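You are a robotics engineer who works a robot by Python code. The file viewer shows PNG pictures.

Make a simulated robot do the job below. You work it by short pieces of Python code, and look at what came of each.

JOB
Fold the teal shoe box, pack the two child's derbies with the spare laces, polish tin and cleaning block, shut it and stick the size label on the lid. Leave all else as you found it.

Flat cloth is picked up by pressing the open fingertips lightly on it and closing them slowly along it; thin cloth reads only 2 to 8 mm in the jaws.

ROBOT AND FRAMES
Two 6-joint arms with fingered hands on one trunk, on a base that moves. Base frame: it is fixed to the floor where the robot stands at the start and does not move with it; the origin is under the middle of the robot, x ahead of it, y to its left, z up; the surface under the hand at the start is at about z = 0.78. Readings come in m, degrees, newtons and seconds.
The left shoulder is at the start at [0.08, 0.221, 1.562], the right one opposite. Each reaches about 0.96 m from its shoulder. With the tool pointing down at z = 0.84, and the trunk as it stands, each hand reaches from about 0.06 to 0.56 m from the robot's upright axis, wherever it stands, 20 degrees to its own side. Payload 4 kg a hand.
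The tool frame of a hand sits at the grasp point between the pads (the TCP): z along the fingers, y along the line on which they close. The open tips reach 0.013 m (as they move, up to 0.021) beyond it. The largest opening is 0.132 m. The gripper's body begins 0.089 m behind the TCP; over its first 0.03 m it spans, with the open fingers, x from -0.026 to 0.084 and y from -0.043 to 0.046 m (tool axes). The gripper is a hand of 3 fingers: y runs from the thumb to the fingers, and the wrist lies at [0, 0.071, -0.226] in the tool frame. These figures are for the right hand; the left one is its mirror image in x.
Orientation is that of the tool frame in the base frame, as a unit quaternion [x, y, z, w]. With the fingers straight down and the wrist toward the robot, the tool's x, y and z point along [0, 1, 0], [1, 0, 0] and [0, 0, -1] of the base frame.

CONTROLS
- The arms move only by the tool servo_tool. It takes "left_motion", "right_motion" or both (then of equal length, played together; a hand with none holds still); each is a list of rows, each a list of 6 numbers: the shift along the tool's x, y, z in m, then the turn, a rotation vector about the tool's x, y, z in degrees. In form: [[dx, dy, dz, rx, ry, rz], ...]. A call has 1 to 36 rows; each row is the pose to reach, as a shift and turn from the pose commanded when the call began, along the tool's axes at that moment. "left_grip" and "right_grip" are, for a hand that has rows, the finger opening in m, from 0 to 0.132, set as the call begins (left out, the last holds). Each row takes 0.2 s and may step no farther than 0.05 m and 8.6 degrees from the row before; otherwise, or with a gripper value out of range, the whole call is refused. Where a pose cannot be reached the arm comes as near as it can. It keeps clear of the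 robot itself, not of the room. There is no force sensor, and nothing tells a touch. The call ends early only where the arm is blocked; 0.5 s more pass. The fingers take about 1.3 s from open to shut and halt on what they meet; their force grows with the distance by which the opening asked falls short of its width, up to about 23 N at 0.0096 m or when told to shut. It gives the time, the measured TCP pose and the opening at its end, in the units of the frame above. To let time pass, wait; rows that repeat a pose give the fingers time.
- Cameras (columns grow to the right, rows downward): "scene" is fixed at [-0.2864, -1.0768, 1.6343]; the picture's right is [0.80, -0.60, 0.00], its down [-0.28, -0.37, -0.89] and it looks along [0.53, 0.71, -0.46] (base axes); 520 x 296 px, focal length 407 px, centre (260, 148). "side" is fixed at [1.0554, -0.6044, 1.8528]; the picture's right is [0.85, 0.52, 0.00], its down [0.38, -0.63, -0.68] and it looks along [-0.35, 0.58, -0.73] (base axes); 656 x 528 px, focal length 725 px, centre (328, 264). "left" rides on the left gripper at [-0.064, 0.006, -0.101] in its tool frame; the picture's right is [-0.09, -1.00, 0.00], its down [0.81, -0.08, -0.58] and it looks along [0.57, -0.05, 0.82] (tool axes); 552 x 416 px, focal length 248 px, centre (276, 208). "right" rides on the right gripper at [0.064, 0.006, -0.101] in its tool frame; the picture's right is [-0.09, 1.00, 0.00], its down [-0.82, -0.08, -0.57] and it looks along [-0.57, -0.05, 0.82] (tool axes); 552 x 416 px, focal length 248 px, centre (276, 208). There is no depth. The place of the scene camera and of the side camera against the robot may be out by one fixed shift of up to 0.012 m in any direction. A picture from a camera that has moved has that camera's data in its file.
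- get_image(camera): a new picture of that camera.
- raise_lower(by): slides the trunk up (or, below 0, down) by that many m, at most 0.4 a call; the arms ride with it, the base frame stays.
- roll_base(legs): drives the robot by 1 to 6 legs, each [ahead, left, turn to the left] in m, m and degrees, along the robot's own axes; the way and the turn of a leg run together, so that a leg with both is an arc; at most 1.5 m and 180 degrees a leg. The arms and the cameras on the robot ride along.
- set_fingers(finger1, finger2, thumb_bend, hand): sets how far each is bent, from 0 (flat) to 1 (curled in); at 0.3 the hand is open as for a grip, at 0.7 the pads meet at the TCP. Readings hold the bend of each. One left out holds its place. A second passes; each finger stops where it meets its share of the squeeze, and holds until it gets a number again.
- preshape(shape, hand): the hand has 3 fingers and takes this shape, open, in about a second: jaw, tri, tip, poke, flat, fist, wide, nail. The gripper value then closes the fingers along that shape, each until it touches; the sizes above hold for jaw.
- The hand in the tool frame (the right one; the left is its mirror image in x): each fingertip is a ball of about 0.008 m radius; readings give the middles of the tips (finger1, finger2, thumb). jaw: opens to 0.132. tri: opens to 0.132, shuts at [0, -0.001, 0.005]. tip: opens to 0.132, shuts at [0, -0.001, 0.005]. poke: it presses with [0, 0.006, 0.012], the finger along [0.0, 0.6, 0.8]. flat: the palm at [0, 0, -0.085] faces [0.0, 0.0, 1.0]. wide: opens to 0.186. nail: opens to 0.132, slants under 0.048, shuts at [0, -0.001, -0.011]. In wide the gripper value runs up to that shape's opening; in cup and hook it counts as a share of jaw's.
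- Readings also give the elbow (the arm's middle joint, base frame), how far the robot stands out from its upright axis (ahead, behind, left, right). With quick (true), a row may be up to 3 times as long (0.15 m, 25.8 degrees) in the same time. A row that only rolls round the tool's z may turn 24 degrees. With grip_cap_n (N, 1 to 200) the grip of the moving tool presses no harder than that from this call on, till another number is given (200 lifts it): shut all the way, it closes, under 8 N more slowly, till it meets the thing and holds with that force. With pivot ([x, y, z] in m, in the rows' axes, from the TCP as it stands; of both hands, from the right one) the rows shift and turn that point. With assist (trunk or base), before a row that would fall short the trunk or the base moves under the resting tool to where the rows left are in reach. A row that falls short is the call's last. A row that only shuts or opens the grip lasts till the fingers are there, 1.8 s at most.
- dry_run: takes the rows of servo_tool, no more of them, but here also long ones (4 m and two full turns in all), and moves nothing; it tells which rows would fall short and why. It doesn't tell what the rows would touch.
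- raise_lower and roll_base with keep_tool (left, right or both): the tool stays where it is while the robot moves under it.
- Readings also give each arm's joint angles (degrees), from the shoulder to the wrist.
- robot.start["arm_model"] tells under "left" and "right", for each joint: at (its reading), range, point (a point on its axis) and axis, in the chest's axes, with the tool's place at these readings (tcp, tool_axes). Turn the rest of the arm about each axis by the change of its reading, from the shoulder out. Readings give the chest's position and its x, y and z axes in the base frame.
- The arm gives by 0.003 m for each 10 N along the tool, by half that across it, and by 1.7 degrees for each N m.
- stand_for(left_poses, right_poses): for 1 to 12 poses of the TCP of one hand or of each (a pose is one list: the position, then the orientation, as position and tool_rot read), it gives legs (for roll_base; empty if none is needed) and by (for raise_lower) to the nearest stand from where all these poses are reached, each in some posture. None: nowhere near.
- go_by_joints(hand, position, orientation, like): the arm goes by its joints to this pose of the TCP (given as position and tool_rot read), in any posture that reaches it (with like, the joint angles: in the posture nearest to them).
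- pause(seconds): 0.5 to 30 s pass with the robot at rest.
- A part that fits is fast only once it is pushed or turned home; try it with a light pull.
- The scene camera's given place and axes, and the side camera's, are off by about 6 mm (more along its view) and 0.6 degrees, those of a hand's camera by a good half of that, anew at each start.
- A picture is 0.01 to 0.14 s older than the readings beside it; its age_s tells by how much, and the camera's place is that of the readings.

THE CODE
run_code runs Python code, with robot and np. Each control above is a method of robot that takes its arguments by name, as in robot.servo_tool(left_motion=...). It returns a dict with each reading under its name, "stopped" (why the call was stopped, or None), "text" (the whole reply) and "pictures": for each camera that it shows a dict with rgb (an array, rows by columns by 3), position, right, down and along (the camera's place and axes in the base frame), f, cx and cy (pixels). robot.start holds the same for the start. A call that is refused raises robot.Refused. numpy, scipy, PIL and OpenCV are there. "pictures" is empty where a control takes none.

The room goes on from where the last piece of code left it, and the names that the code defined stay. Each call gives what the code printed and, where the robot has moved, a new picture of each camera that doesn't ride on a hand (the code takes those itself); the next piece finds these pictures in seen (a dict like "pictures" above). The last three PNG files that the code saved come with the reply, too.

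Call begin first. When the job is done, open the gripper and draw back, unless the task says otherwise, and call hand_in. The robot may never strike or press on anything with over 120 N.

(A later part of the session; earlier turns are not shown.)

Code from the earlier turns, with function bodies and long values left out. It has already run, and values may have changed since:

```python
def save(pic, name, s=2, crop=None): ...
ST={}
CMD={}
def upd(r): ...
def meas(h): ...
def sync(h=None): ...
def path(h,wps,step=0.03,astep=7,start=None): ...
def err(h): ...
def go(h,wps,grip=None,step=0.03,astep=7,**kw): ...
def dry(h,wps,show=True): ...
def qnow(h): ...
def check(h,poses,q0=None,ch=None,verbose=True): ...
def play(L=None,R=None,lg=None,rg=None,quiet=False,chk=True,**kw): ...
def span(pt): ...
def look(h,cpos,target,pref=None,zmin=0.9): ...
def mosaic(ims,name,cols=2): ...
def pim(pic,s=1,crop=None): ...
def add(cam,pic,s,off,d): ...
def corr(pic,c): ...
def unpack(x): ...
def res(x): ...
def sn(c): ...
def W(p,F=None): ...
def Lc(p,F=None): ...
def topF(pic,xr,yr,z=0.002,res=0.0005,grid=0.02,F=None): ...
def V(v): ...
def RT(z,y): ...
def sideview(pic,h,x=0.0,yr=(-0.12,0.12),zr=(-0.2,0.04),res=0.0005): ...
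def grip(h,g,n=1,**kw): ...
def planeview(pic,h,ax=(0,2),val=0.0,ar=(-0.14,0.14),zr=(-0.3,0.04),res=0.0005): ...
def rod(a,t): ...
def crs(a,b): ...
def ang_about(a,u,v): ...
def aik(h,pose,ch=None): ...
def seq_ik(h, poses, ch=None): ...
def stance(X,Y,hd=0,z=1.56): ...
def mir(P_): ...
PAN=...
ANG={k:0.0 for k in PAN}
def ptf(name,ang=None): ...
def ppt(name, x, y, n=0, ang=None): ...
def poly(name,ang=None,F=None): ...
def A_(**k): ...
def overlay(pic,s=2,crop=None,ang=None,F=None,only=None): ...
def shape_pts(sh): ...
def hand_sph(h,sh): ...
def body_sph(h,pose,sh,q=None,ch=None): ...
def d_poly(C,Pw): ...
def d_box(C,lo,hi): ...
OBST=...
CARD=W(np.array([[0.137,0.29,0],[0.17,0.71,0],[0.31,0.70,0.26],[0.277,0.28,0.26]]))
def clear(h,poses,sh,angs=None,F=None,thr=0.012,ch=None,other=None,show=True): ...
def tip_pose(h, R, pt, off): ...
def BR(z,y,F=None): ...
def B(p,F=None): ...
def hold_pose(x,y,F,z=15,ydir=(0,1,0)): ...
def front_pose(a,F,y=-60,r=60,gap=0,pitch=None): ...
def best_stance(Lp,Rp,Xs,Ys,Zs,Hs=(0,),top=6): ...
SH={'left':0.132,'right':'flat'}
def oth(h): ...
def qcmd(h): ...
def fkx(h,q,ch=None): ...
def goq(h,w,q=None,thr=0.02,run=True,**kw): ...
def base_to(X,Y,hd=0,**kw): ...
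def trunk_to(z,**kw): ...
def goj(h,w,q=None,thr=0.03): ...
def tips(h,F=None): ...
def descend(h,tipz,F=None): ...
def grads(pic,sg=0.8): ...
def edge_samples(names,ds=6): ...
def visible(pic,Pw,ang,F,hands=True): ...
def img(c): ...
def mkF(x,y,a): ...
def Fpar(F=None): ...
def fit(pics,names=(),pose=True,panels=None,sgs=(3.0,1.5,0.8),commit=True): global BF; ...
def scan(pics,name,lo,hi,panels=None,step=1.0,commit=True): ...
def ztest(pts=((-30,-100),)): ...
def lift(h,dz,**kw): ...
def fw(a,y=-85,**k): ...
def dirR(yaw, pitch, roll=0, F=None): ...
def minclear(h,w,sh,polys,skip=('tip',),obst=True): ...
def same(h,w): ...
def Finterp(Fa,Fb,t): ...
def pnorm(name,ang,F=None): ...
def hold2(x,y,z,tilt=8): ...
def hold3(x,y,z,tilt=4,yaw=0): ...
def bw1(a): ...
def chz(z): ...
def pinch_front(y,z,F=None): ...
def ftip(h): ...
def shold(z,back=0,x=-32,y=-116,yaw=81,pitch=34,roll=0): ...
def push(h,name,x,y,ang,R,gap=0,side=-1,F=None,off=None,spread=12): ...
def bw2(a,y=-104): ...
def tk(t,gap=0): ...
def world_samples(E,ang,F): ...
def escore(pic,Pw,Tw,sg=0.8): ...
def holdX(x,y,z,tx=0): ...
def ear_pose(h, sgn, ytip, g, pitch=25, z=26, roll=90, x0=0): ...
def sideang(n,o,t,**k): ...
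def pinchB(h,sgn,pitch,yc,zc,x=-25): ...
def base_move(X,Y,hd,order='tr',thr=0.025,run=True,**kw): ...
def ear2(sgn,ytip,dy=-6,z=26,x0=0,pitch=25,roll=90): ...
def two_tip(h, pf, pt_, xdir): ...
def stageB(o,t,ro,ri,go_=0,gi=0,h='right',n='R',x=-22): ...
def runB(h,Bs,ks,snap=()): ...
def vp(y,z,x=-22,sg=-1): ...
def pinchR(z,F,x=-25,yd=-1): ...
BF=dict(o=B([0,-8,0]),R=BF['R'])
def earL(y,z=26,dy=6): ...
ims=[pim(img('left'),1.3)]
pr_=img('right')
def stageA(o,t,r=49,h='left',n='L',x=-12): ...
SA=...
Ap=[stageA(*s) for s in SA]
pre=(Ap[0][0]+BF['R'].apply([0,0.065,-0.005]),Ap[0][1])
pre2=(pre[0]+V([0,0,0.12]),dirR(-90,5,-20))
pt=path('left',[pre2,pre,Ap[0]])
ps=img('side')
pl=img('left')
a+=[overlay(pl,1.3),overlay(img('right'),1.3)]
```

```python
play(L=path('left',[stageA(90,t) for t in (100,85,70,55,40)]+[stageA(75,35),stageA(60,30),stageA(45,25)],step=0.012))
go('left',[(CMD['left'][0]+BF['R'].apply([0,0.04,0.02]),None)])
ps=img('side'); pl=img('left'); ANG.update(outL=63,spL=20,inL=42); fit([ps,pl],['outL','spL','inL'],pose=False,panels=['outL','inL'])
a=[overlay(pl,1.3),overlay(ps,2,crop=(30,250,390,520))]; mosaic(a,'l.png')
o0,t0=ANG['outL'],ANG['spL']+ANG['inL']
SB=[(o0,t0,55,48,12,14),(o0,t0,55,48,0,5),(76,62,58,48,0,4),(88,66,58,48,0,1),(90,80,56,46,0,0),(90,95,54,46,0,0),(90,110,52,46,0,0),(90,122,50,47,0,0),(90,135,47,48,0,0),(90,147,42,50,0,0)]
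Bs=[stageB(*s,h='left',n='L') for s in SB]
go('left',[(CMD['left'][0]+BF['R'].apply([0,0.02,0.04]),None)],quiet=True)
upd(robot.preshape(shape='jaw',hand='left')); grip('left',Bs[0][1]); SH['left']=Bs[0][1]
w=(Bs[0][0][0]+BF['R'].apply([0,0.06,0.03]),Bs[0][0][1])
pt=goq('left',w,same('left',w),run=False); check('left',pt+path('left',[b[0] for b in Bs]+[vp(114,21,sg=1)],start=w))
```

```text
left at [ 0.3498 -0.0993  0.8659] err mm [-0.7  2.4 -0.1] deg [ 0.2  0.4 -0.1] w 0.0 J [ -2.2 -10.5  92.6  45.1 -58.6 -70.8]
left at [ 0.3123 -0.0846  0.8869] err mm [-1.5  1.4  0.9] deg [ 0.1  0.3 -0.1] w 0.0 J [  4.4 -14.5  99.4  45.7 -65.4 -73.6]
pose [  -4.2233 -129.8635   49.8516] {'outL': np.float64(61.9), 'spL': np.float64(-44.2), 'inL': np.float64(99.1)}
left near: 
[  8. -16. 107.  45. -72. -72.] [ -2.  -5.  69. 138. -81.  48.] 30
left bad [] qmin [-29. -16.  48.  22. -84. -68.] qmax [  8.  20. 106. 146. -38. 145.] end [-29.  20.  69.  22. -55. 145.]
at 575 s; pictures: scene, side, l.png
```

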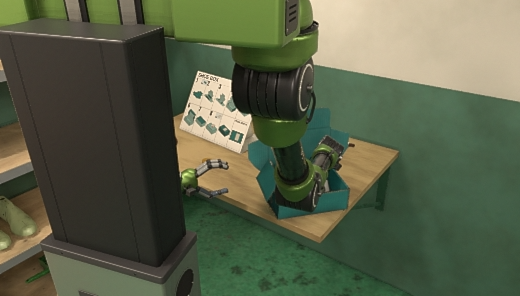

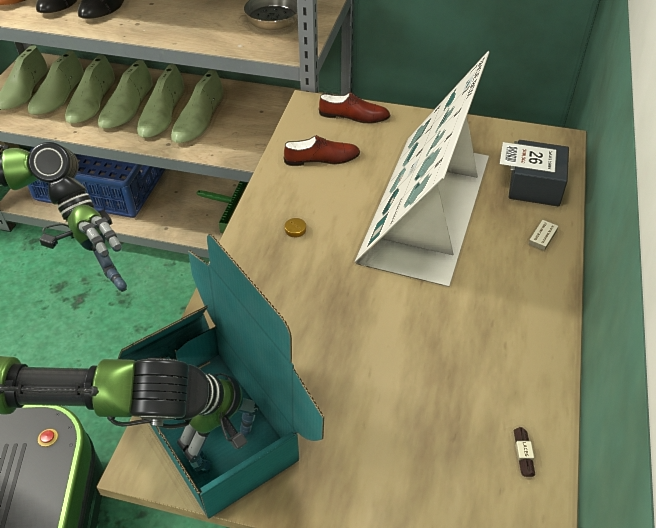

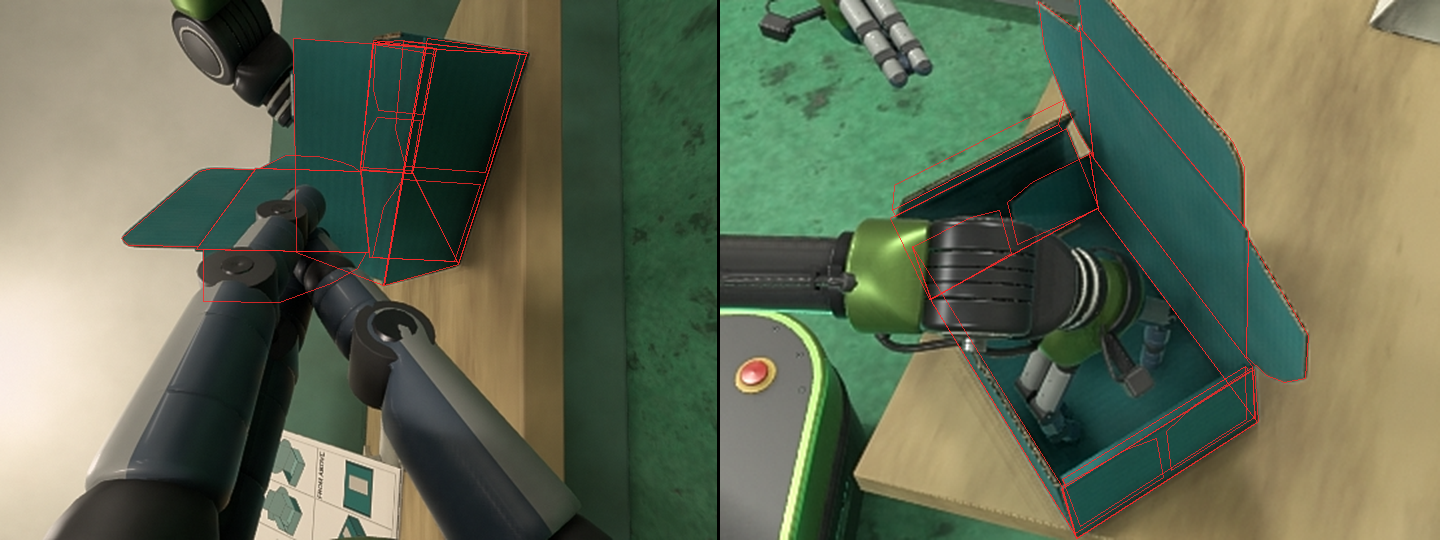

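```python
play(L=pt[:15],chk=False,quiet=True); play(L=pt[15:],chk=False); sync('left')
go('left',[Bs[0][0]],step=0.012)
ims=runB('left',Bs,range(1,10),snap=(9,))
go('left',[vp(114,36,sg=1)],grip=0.037,step=0.004,quiet=True); go('left',[vp(114,21,sg=1)],step=0.005); print(ST['left_width'],tips('left').round()[:,1:].tolist())
ims+=[overlay(img('left'),1.3),pim(img('right'),4,crop=(230,300,410,416))]; mosaic(ims,'l.png')
```

```text
left at [ 0.3448 -0.1083  0.9002] err mm [0.  1.6 1.4] deg [-0.   0.3 -0. ] w 0.0789 J [ -1.9  -6.2  70.6 137.6 -80.   48.5]
left at [ 0.3994 -0.1334  0.8684] err mm [-0.5  0.1 -0.4] deg [-0.  0.  0.] w 0.0789 J [-10.8   3.6  53.2 143.9 -81.3  37.3]
1 0.068 0.0676 [[161.0, 46.0], [162.0, 46.0], [158.0, 130.0]] [ 0.2 -0.7 -0. ] [-0.1  0.6  5.6]
2 0.064 0.0647 [[152.0, 55.0], [151.0, 55.0], [119.0, 131.0]] [0.1 0.8 0.2] [-0.1  0.7  5.6]
3 0.062 0.0629 [[140.0, 58.0], [141.0, 58.0], [90.0, 119.0]] [-1. -0. -1.] [-0.1  0.6  5.6]
4 0.058 0.0528 [[136.0, 59.0], [136.0, 59.0], [86.0, 104.0]] [-1.1  0.1 -0. ] [-0.4  0.3  5.1]
5 0.055 0.0557 [[138.0, 57.0], [138.0, 57.0], [75.0, 95.0]] [-0.3  0.3  1.6] [-0.3  0.3  5. ]
6 0.05 0.049 [[137.0, 55.0], [138.0, 54.0], [79.0, 80.0]] [-1.   0.4  0.7] [-0.3  0.3  5. ]
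7 0.046 0.0456 [[138.0, 52.0], [137.0, 52.0], [79.0, 71.0]] [-0.9  0.9  1.7] [-0.4  0.3  5. ]
8 0.04 0.0405 [[136.0, 50.0], [135.0, 50.0], [83.0, 62.0]] [ 0.5 -0.4  2.8] [-0.4  0.3  5.1]
9 0.034 0.0361 [[137.0, 45.0], [137.0, 45.0], [88.0, 51.0]] [0.6 0.3 1.6] [-0.4  0.2  5. ]
left at [ 0.4547 -0.1596  0.8037] err mm [-0.3 -2.6  0.7] deg [ 0.1 -0.1  0. ] w 0.0371 J [-29.1  19.6  70.8  20.9 -55.3 145.8]
0.0371 [[137.0, 17.0], [137.0, 17.0], [89.0, 20.0]]
at 598 s; pictures: scene, side, l.png
```

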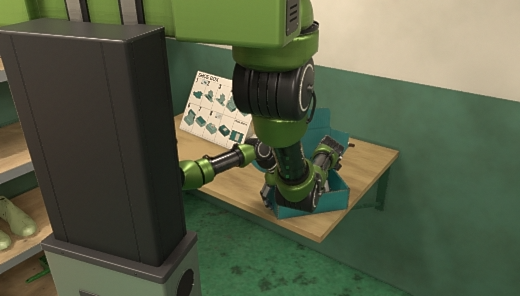

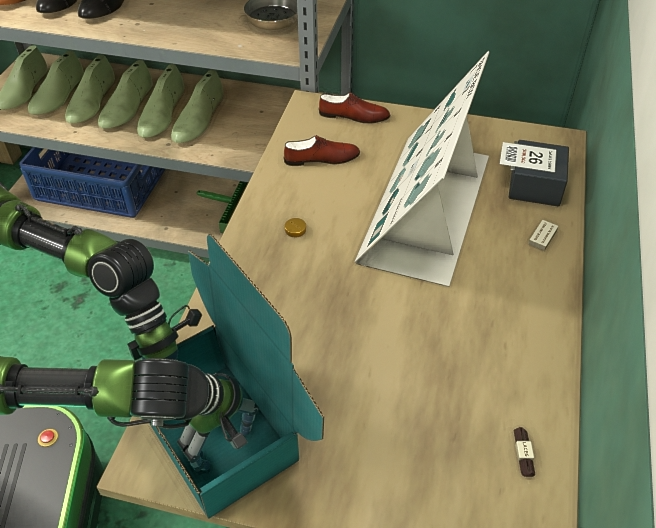

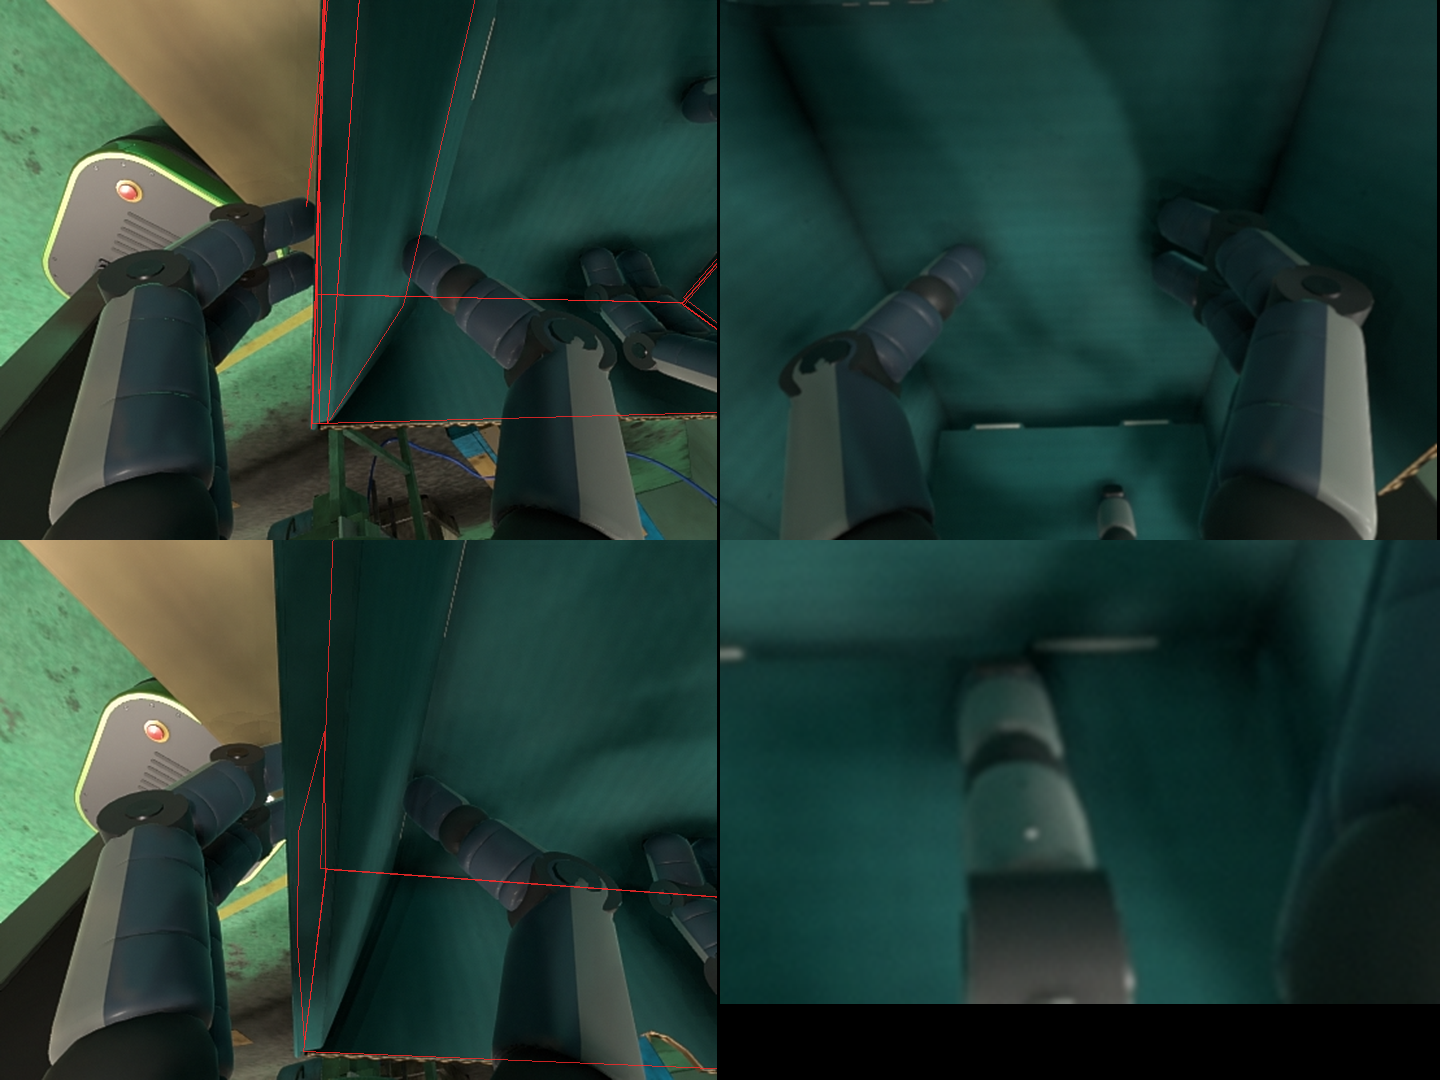

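```python
go('left',[vp(118,22,sg=1)],grip=0.024,step=0.002); print(ST['left_width'],tips('left').round()[:,1:].tolist())
go('left',[vp(122,23,sg=1)],grip=0.0,step=0.002); upd(robot.pause(seconds=1)); print(ST['left_width'],tips('left').round()[:,1:].tolist())
go('left',[vp(124,23,sg=1)],quiet=True); upd(robot.pause(seconds=1)); print(ST['left_width'],tips('left').round()[:,1:].tolist(),err('left'),err('right'))
mosaic([pim(img('left'),1.3),pim(img('right'),4,crop=(200,300,380,416))],'l.png')
```

```text
left at [ 0.452  -0.1562  0.8024] err mm [ 0.6 -0.8 -1.6] deg [ 0.2 -0.   0. ] w 0.0287 J [-28.9  19.1  71.4  21.1 -55.6 145.6]
0.0287 [[137.0, 15.0], [137.0, 17.0], [96.0, 18.0]]
left at [ 0.4467 -0.1541  0.8028] err mm [-1.  -0.3 -2.2] deg [ 0.2 -0.   0. ] w 0.0213 J [-28.7  18.4  72.5  21.1 -56.1 145.6]
0.0196 [[137.0, 17.0], [136.0, 18.0], [109.0, 20.0]]
0.0135 [[134.0, 18.0], [135.0, 19.0], [113.0, 21.0]] (array([-0.0003, -0.0005, -0.0012]), array([0.2545, 0.0307, 0.0108])) (array([0.0002, 0.0005, 0.0058]), array([-0.1323, -0.0936, -0.2453]))
at 603 s; pictures: scene, side, l.png
```

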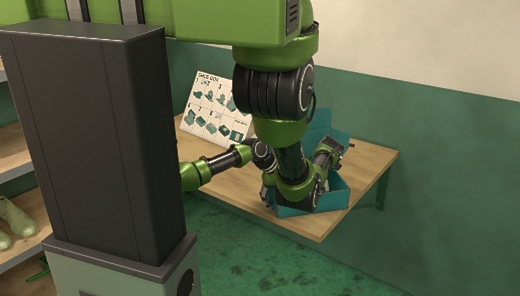

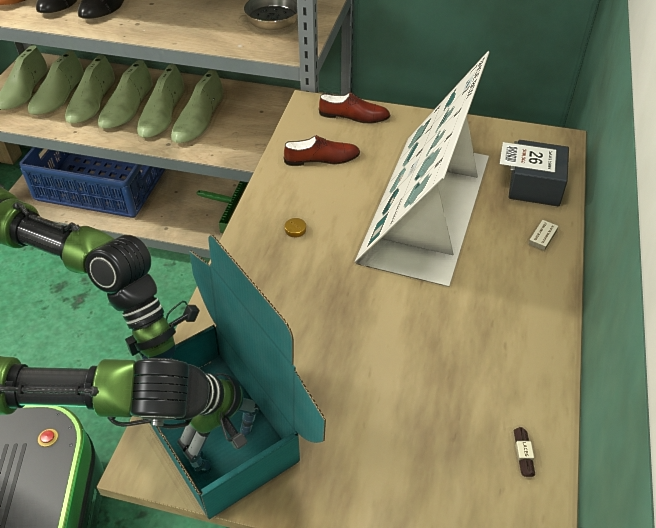

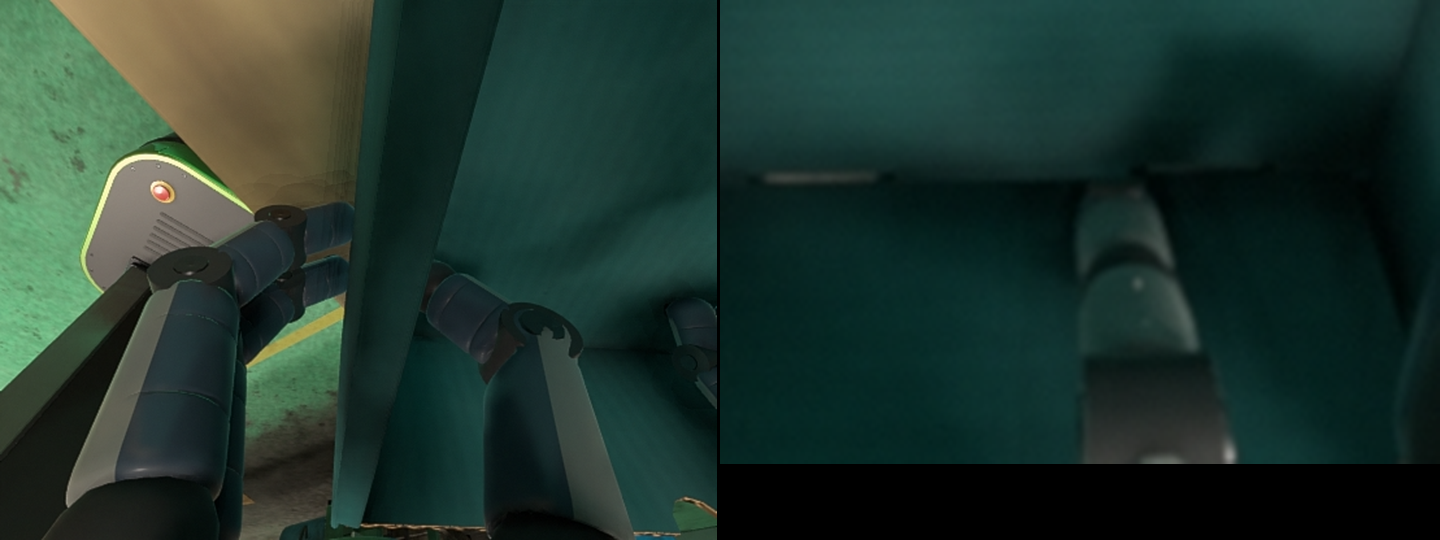

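```python
grip('left',0.05); SH['left']=0.05
go('left',[vp(115,60,sg=1),vp(100,125,sg=1)],step=0.012)
pl=img('left'); pr_=img('right'); ps=img('side'); ANG.update(outL=90,spL=90,inL=90,efL=90,ebL=90,front=90,back=90)
fit([ps,pl],['lid'],sgs=(1.5,0.8))
mosaic([pim(pl,1.3),pim(pr_,4,crop=(200,300,380,416)),overlay(pl,1.3),pim(ps,2,crop=(30,250,390,520))],'l.png')
```

```text
left at [ 0.4678 -0.1624  0.9073] err mm [-0.1  0.1  0.3] deg [ 0.2 -0.1  0. ] w 0.0498 J [-29.8  22.1  84.4  17.7 -70.4 152.6]
pose [  -2.728  -130.1699   49.7743] {'lid': np.float64(-3.3)}
at 607 s; pictures: scene, side, l.png
```

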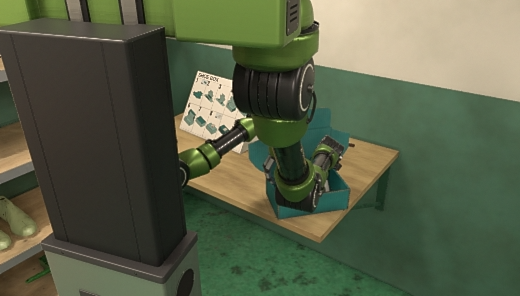

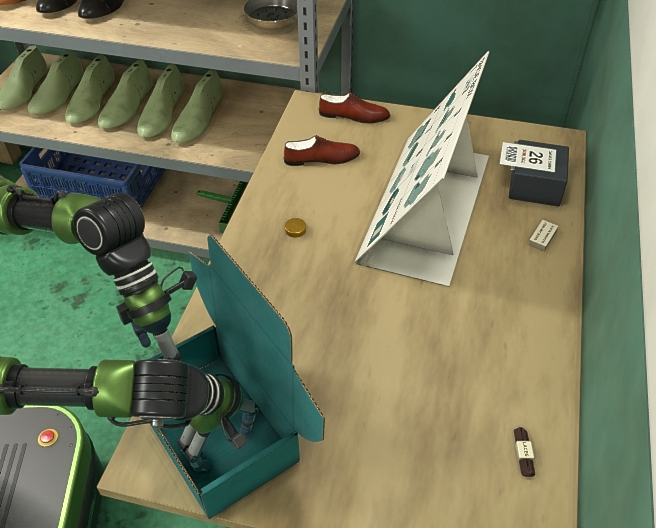

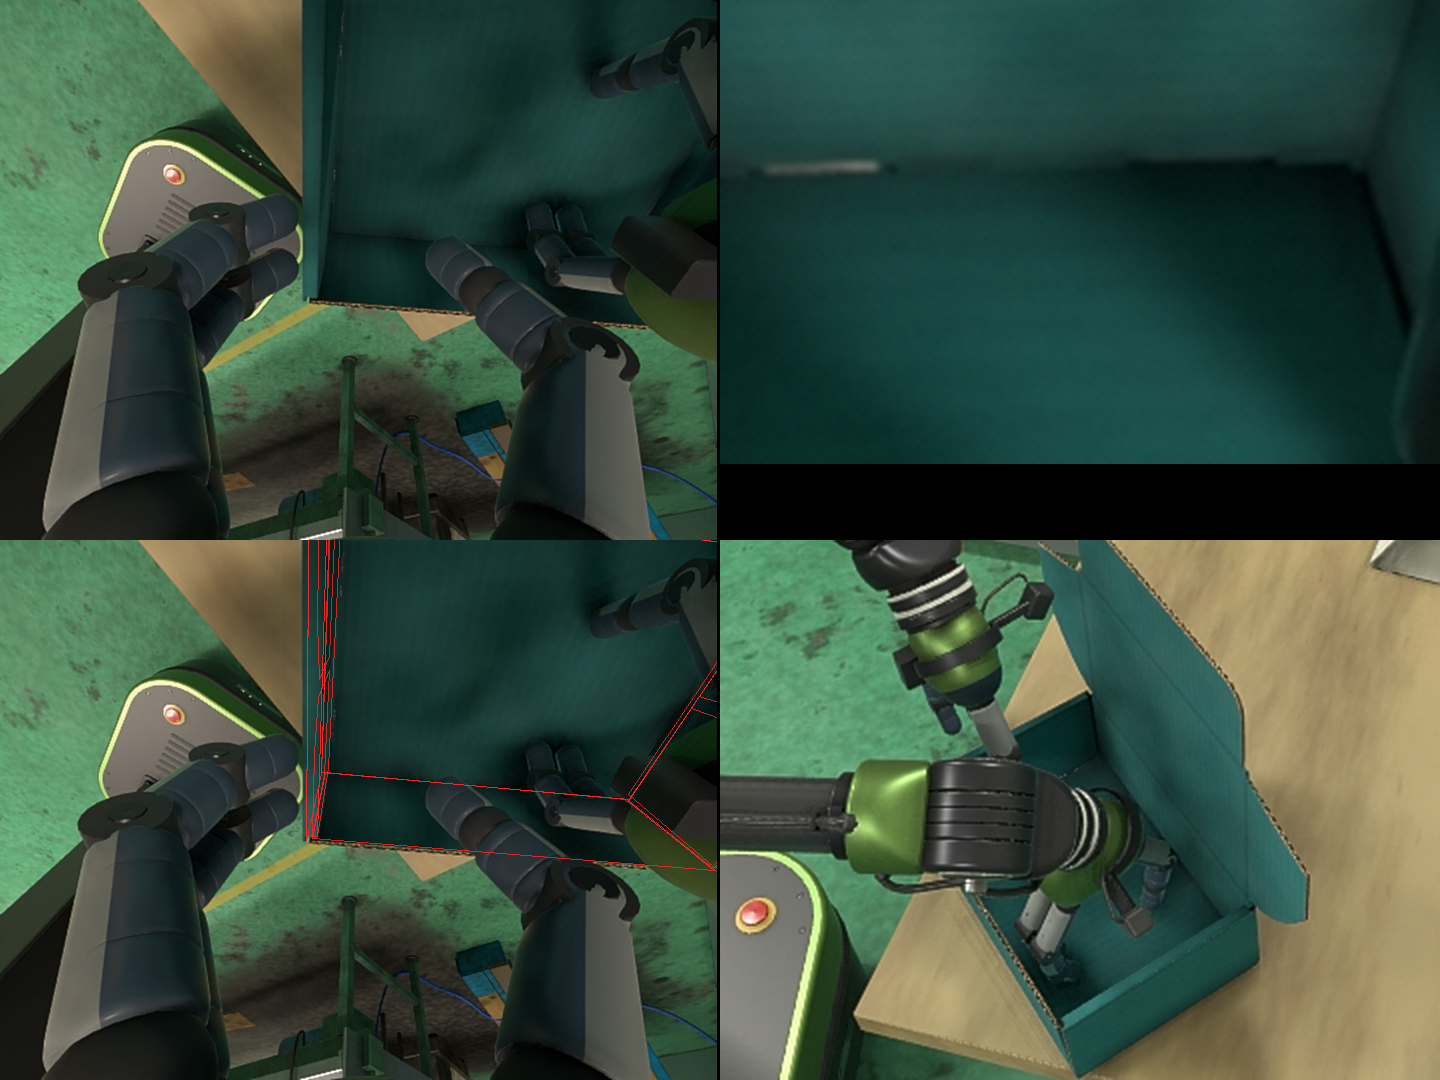

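```python
pt=path('right',[holdX(-3,-42,30),holdX(-6,-42,135),holdX(-170,-110,190)]); clear('right',pt[1:],0.07,other=(CMD['left'],0.05)); play(R=pt)
ps=img('side'); fit([ps,img('left')],['lid'],sgs=(1.5,0.8))
def pinchL(z,F,x=-25): return (B([x,124.5,z],F),BR([0,0,-1],[0,1,0],F))
for tgt in ((0,-0.06),(-0.02,-0.07),(-0.03,-0.08)):
    Ft=mkF(*tgt,-2); Fs=[Finterp(BF,Ft,t) for t in np.linspace(0,1,7)]
    m,qs=seq_ik('left',[pinchL(55,F) for F in Fs]+[pinchL(125,Ft)]); print(tgt,m,None if qs is None else qs[[0,-2,-1]].round().tolist())
    for F in Fs[3::3]: clear('right',[CMD['right']],0.07,F=F,thr=0.03)
```

```text
right near: front-f2 9@0, front-f1 9@0
right at [ 0.6017 -0.3808  0.9727] err mm [-2.5  0.1  0.7] deg [-0.2 -0.2  0.1] w 0.0696 J [ 21.6  16.  105.1  31.8 -94.4 135.1]
pose [  -2.8626 -130.2979   49.8355] {'lid': np.float64(-3.4)}
(0, -0.06) -999 None
right near: 
right near: 
(-0.02, -0.07) 18.14183524879755 [[-28.0, 18.0, 78.0, 21.0, -61.0, 147.0], [-12.0, 45.0, 34.0, 40.0, -85.0, 78.0], [-12.0, 41.0, 53.0, 40.0, -97.0, 87.0]]
right near: 
right near: 
(-0.03, -0.08) 17.26995817749149 [[-28.0, 18.0, 78.0, 21.0, -61.0, 147.0], [-13.0, 41.0, 41.0, 40.0, -87.0, 80.0], [-13.0, 38.0, 57.0, 40.0, -98.0, 89.0]]
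right near: 
right near:
at 611 s; pictures: scene, side
```

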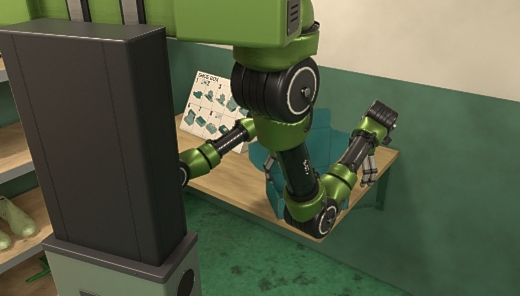

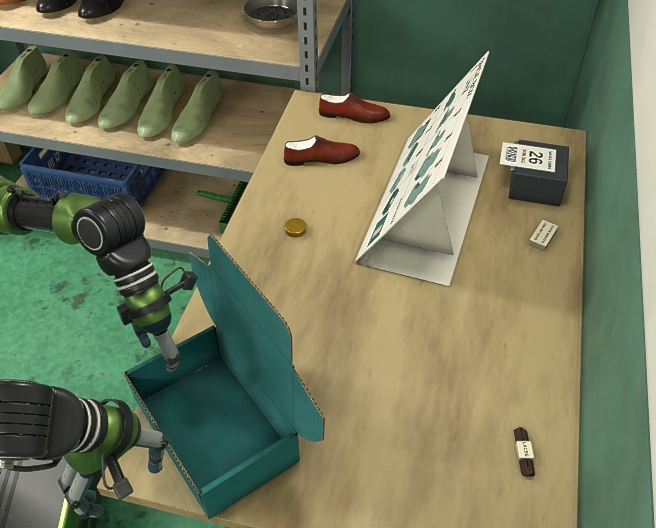

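```python
Ft=mkF(-0.022,-0.075,-1.5); Fs=[Finterp(BF,Ft,t) for t in np.linspace(0,1,20)]
go('left',[pinchL(110,BF),pinchL(55,BF)],step=0.012); grip('left',0.0); SH['left']=0.01
play(L=[pinchL(56,F) for F in Fs]+[pinchL(55,Ft)])
grip('left',0.05); SH['left']=0.05; BF=mkF(-0.022,-0.075,0); go('left',[pinchL(130,Ft)],step=0.015)
ps=img('side'); pl=img('left'); fit([ps,pl],['lid']); overlay(ps,2,crop=(30,150,430,528)).save('s.png'); save(pl,'l.png',2)
```

```text
left at [ 0.4459 -0.1569  0.8373] err mm [ 0.3 -1.3  0.3] deg [ 0.2 -0.1  0. ] w 0.0498 J [-28.8  17.6  79.4  19.7 -61.7 148.2]
left at [ 0.4765 -0.0206  0.8364] err mm [-1.5  0.4 -0.6] deg [-0.1 -0.  -0. ] w 0.0084 J [-12.8  41.5  40.3  40.  -86.8  80.6]
left at [ 0.4779 -0.0218  0.9118] err mm [-0.1 -0.8 -0.2] deg [-0.2 -0.1 -0. ] w 0.0495 J [-12.7  38.9  57.5  40.5 -98.1  90. ]
pose [-18.6498 -76.31    -1.0018] {'lid': np.float64(-2.6)}
at 625 s; pictures: scene, side, s.png, l.png
```

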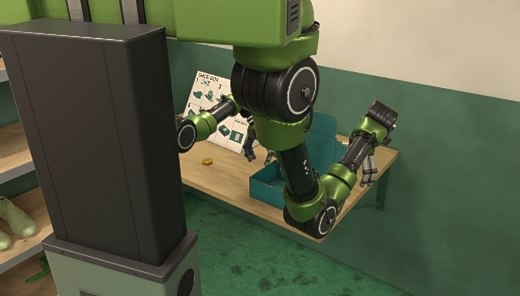

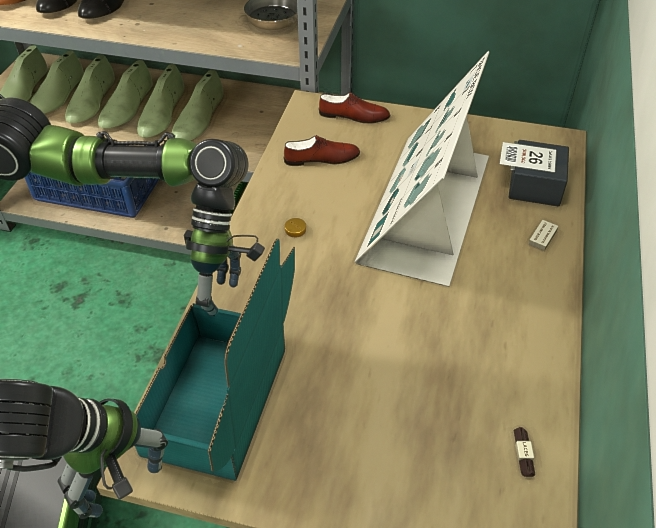

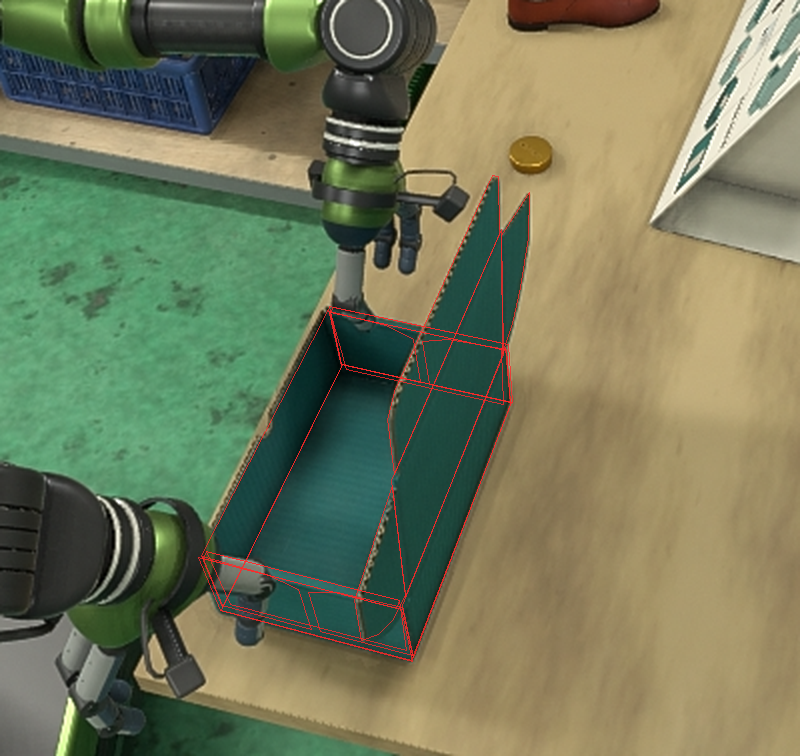

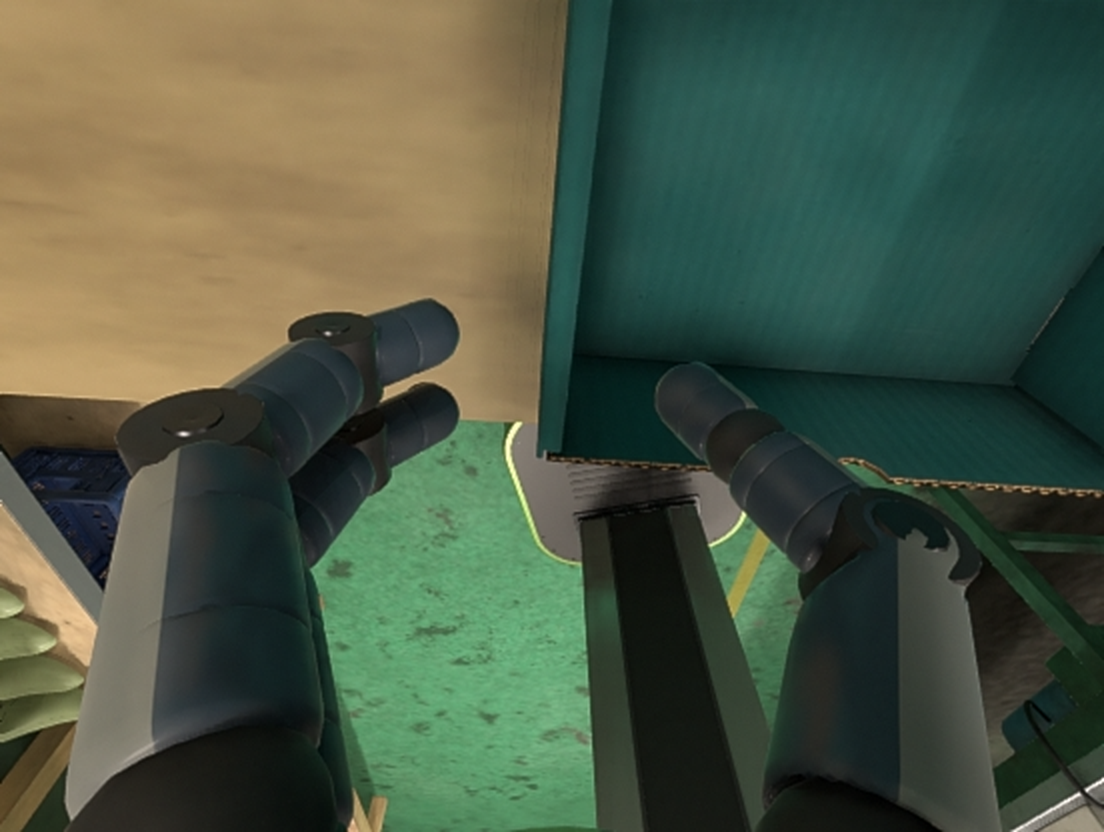

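```python
def wingp(h,w,gap=0,s=50,d=47):
    n='wL' if h=='left' else 'wR'; sg=1 if h=='left' else -1
    R=dirR(-sg*np.interp(w,[0,45,120],[104,92,85]),12,0)
    return push(h,n,163.5+s,sg*(117+d),A_(**{n:w,'lid':-2}),R,gap=gap,off=np.array([0,0.023,0.016]))
WS=[0,15,30,45,60,75,90,105,118]
PL=[wingp('left',0,15)]+[wingp('left',w) for w in WS]; PR=[wingp('right',0,15)]+[wingp('right',w) for w in WS]
HR=[holdX(-8,15,135),holdX(-3,15,8)]; HL=[holdX(-8,-15,135),holdX(-3,-15,8)]
print('left wing'); o=best_stance(PL,HR,(-0.42,-0.48,-0.54),(-0.075,0.0,0.08),(1.5,1.44,1.38),(0,-15),top=4)
print('right wing'); o2=best_stance(HL,PR,(-0.42,-0.48,-0.54),(-0.075,-0.15,-0.23),(1.5,1.44,1.38),(0,15),top=4)
print([np.round(x,2).tolist() for x in o if x[4]==-0.075 and x[6]==0][:3])
X,Y,z,hd=o[0][3:]; ch=stance(X,Y,hd,z); print(seq_ik('left',PL,ch)[1][[0,-1]].round(),seq_ik('right',HR,ch)[1].round())
clear('left',PL,'flat',[A_(wL=w) for w in [0]+WS],ch=ch,other=(HR[1],0.07),thr=0.03)
```

```text
left wing
[ 21.2   21.2   25.6   -0.42   0.     1.5  -15.  ]
[20.9  20.9  24.9  -0.42  0.    1.5   0.  ]
[ 17.5    17.5    35.2    -0.42   -0.075   1.5   -15.   ]
[16.   16.8  16.   -0.42  0.    1.44  0.  ]
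right wing
[24.7  24.7  26.3  -0.42 -0.15  1.5   0.  ]
[21.   23.3  21.   -0.42 -0.15  1.5  15.  ]
[19.2  19.2  22.9  -0.48 -0.15  1.5  15.  ]
[18.   18.   21.1  -0.48 -0.15  1.44  0.  ]
[[12.9, 12.9, 22.9, -0.42, -0.08, 1.44, 0.0], [8.7, 8.7, 23.1, -0.48, -0.08, 1.38, 0.0], [4.2, 4.2, 15.5, -0.42, -0.08, 1.38, 0.0]]
[[  29.   18.   53.   33.  -92. -124.]
 [  27.  -10.   87.   38.  -85. -104.]] [[ -45.   -4.  104.  -21.  -65. -146.]
 [ -44.   -1.   79.  -27.  -45. -136.]]
left near: wL-f1tip -1@2, wL-f2tip -1@8, wL-f1 0@1, wL-f2 7@9, wL-thtip 13@7, wL-th 17@1, card-wrist 20@0, lid-f2tip 27@9, lid-f2 27@9
at 625 s; pictures: none, as the robot has not moved
```

```python
def holdW(h,x,y,z): return (B([x,y,z]),BR([0,0,-1],[0,1 if h=='left' else -1,0]))
for z in (1.44,1.47,1.5):
    ch=stance(-0.45,-0.085,0,z); print(z,[round(seq_ik(h,s,ch)[0],1) for h,s in (('left',[holdW('left',-22,0,125),holdW('left',-22,0,5)]),('right',PR),('right',[holdW('right',-22,0,125),holdW('right',-22,0,5)]),('left',PL))])
trunk_to(1.47)
go('left',[(W([-0.20,0.10,0.20]),None)])
go('right',[(W([-0.22,-0.30,0.22]),None)])
ok=base_move(-0.45,-0.085,0,'tr') or base_move(-0.45,-0.085,0,'rt')
print(Lc(meas('left')[0]),Lc(meas('right')[0]),qnow('left'),qnow('right'))
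```

```text
1.44 [np.float64(24.6), np.float64(15.5), np.float64(27.5), np.float64(14.6)]
1.47 [np.float64(28.6), np.float64(18.1), np.float64(31.6), -999]
1.5 [np.float64(32.6), -999, np.float64(35.6), -999]
trunk 1.4686 None
left at [ 0.315  -0.0191  0.9824] err mm [ 1.  -0.   0.4] deg [ 0.  -0.2  0.1] w 0.0495 J [  -5.3   14.6   97.4   43.8 -114.4   95.3]
right at [ 0.4104 -0.4057  1.0033] err mm [-1.7  1.7  1.3] deg [0. 0. 0.] w 0.0696 J [ 18.6 -14.5 133.6  30.3 -91.5 136.3]
sweep near {('left', 'wL', 'th'): np.float64(0.007), ('left', 'wL', 'thtip'): np.float64(0.007), ('left', 'lid', 'th'): np.float64(-0.003), ('left', 'tuck', 'th'): np.float64(-0.004), ('left', 'wL', 'f1'): np.float64(-0.0), ('left', 'wL', 'f1tip'): np.float64(-0.003), ('left', 'lid', 'thtip'): np.float64(-0.004), ('left', 'tuck', 'palm'): np.float64(-0.028), ('left', 'wL', 'f2'): np.float64(-0.01), ('left', 'wL', 'f2tip'): np.float64(-0.007), ('left', 'tuck', 'f1'): np.float64(0.014), ('left', 'tuck', 'wrist'): np.float64(0.015), ('left', 'lid', 'f1'): np.float64(0.023), ('left', 'lid', 'f1tip'): np.float64(0.018), ('left', 'lid', 'f2'): np.float64(0.016), ('left', 'lid', 'f2tip'): np.float64(0.009), ('left', 'tuck', 'f2'): np.float64(0.011), ('right', 'lid', 'th'): np.float64(0.024), ('right', 'tuck', 'th'): np.float64(0.021)}
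sweep near {('left', 'tuck', 'cam'): np.float64(-0.018), ('left', 'lid', 'f1'): np.float64(0.001), ('left', 'lid', 'f1tip'): np.float64(-0.006), ('left', 'tuck', 'f1'): np.float64(-0.003), ('left', 'tuck', 'palm'): np.float64(-0.028), ('left', 'wL', 'f1'): np.float64(-0.007), ('left', 'wL', 'f1tip'): np.float64(-0.009), ('left', 'lid', 'f2'): np.float64(0.016), ('left', 'lid', 'f2tip'): np.float64(0.009), ('left', 'lid', 'th'): np.float64(-0.003), ('left', 'lid', 'thtip'): np.float64(-0.004), ('left', 'tuck', 'f2'): np.float64(0.011), ('left', 'tuck', 'th'): np.float64(-0.004), ('left', 'tuck', 'wrist'): np.float64(0.015), ('left', 'wL', 'f2'): np.float64(-0.006), ('left', 'wL', 'f2tip'): np.float64(-0.007)}
[-0.1989  0.0999  0.2003] [-0.2211 -0.2979  0.2213] [  -5.3   14.8   97.    43.8 -114.4   95.3] [ 18.6 -14.5 133.6  30.3 -91.5 136.3]
at 630 s; pictures: scene, side
```

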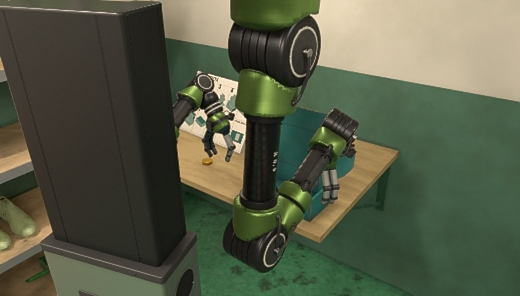

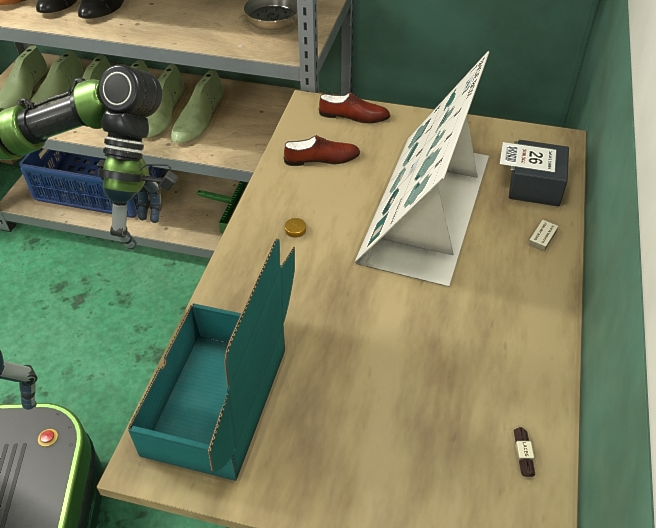

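```python
w=(W([-0.36,0.13,0.17]),RT([0.1,0,-1],[-0.7,0.7,0])); go('left',[w])
ok=base_move(-0.45,-0.085,0,'rt') or base_move(-0.45,-0.085,0,'tr')
if ok:
    trunk_to(1.44)
    print(Lc(meas('left')[0]),Lc(meas('right')[0]),qnow('left'),qnow('right'))
    upd(robot.preshape(shape='wide',hand='left')); grip('left',0.15); SH['left']=0.15
    w=holdW('left',-30,0,135); pt=goq('left',w,same('left',w),run=False)
```

```text
left at [ 0.1526 -0.0383  0.9505] err mm [ 0.4 -1.  -1.5] deg [ 0.1  0.1 -0.1] w 0.0495 J [  7.2 -20.5 127.8  39.  -85.8 114.1]
base [-0.4418 -0.0851  0.6877] [0.1354, -0.2709, 17.1] None
trunk 1.4406 None
[-0.0685  0.0952  0.1387] [-0.0614 -0.3558  0.1926] [  7.2 -20.6 128.   39.  -85.9 114.2] [ 18.7 -14.3 133.6  30.3 -91.7 136.4]
left near: 
[  8. -20. 127.  39. -86. 114.] [-23.  -4. 113.  37. -91. 119.] 7
at 639 s; pictures: scene, side
```

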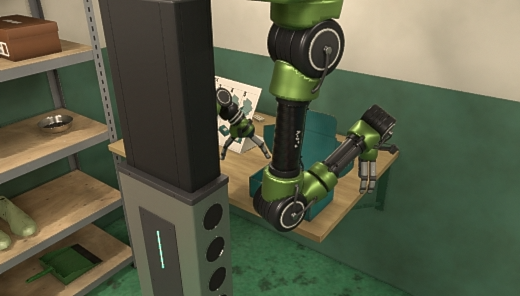

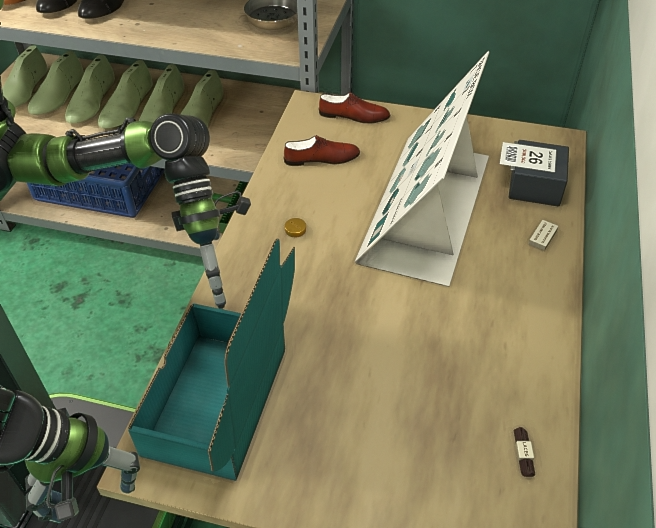

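```python
import inspect
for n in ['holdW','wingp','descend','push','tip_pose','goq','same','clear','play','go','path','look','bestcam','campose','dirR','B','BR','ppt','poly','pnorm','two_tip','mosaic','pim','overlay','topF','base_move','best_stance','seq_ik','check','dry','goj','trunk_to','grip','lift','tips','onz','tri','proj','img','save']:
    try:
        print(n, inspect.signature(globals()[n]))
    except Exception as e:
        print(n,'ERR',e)
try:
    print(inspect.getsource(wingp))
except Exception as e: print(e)
print(PAN); print(ANG); print(OBST); print(CARD)
ps=[img('scene'),img('side')]
save(pim(ps[0],2),'a.png'); save(pim(ps[1],1.6),'b.png')
```

```text
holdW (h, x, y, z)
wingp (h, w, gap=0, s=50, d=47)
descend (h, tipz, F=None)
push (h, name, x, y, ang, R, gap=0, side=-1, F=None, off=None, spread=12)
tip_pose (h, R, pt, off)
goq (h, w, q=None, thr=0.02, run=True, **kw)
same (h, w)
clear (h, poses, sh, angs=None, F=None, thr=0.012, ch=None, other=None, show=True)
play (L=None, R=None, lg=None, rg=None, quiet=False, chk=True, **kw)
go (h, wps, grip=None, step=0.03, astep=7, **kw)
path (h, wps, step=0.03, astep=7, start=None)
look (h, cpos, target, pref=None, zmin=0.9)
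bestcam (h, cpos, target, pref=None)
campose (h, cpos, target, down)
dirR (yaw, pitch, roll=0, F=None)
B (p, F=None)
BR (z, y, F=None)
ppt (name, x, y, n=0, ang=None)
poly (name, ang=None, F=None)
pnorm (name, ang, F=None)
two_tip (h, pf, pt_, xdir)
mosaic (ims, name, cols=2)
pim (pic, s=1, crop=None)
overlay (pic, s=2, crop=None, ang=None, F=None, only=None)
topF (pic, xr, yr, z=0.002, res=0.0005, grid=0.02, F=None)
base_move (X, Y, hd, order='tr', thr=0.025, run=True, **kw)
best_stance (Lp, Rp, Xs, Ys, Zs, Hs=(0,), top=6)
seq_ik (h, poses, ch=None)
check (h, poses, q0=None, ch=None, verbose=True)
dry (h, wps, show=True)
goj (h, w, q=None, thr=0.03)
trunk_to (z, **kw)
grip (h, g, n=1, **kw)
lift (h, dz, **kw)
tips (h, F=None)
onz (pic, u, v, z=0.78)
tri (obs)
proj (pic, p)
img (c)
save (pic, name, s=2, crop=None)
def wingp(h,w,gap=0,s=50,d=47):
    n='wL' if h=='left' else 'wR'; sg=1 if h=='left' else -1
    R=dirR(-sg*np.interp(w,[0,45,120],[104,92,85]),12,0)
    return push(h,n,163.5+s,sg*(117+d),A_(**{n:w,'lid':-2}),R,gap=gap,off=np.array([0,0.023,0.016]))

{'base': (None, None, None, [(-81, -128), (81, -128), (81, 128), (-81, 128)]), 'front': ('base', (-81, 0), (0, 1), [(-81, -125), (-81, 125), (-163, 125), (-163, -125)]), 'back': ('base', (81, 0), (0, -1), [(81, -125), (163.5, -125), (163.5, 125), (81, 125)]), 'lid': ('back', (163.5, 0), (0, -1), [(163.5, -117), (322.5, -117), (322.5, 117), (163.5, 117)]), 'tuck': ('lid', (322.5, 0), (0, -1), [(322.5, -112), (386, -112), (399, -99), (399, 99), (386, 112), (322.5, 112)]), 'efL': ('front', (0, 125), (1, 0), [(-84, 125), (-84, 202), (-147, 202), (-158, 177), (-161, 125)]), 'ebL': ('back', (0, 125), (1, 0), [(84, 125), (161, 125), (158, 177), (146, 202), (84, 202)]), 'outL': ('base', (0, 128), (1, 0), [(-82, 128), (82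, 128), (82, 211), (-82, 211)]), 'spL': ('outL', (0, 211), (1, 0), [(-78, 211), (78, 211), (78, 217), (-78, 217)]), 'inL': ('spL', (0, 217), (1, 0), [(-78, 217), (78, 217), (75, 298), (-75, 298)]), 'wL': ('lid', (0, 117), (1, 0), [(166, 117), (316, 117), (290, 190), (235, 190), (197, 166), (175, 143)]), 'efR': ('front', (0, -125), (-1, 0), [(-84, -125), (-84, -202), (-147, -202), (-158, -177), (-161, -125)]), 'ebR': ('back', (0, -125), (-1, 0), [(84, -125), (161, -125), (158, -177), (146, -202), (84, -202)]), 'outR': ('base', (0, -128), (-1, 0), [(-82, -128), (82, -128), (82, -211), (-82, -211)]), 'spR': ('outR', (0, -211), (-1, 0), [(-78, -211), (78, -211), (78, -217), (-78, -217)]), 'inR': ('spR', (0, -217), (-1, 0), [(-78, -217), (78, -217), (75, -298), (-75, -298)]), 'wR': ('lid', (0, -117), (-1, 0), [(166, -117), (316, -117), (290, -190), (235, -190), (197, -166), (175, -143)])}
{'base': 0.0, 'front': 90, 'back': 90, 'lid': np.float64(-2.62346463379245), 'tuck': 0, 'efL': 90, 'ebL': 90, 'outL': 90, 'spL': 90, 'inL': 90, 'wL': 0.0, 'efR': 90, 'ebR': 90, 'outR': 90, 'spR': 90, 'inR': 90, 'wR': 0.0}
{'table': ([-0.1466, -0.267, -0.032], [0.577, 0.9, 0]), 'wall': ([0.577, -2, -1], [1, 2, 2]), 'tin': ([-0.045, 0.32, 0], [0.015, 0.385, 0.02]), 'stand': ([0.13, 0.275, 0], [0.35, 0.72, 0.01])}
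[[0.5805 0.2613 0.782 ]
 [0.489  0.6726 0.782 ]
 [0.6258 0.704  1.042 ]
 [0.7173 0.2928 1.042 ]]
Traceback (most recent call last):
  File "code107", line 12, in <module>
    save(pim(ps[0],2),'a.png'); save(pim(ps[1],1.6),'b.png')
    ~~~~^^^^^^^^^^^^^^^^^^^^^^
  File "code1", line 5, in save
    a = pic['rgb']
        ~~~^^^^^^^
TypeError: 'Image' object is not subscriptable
at 639 s; pictures: none, as the robot has not moved
```

```python
save(ps[0],'a.png',2); save(ps[1],'b.png',1.6)
```

```text
at 639 s; pictures: a.png, b.png
```

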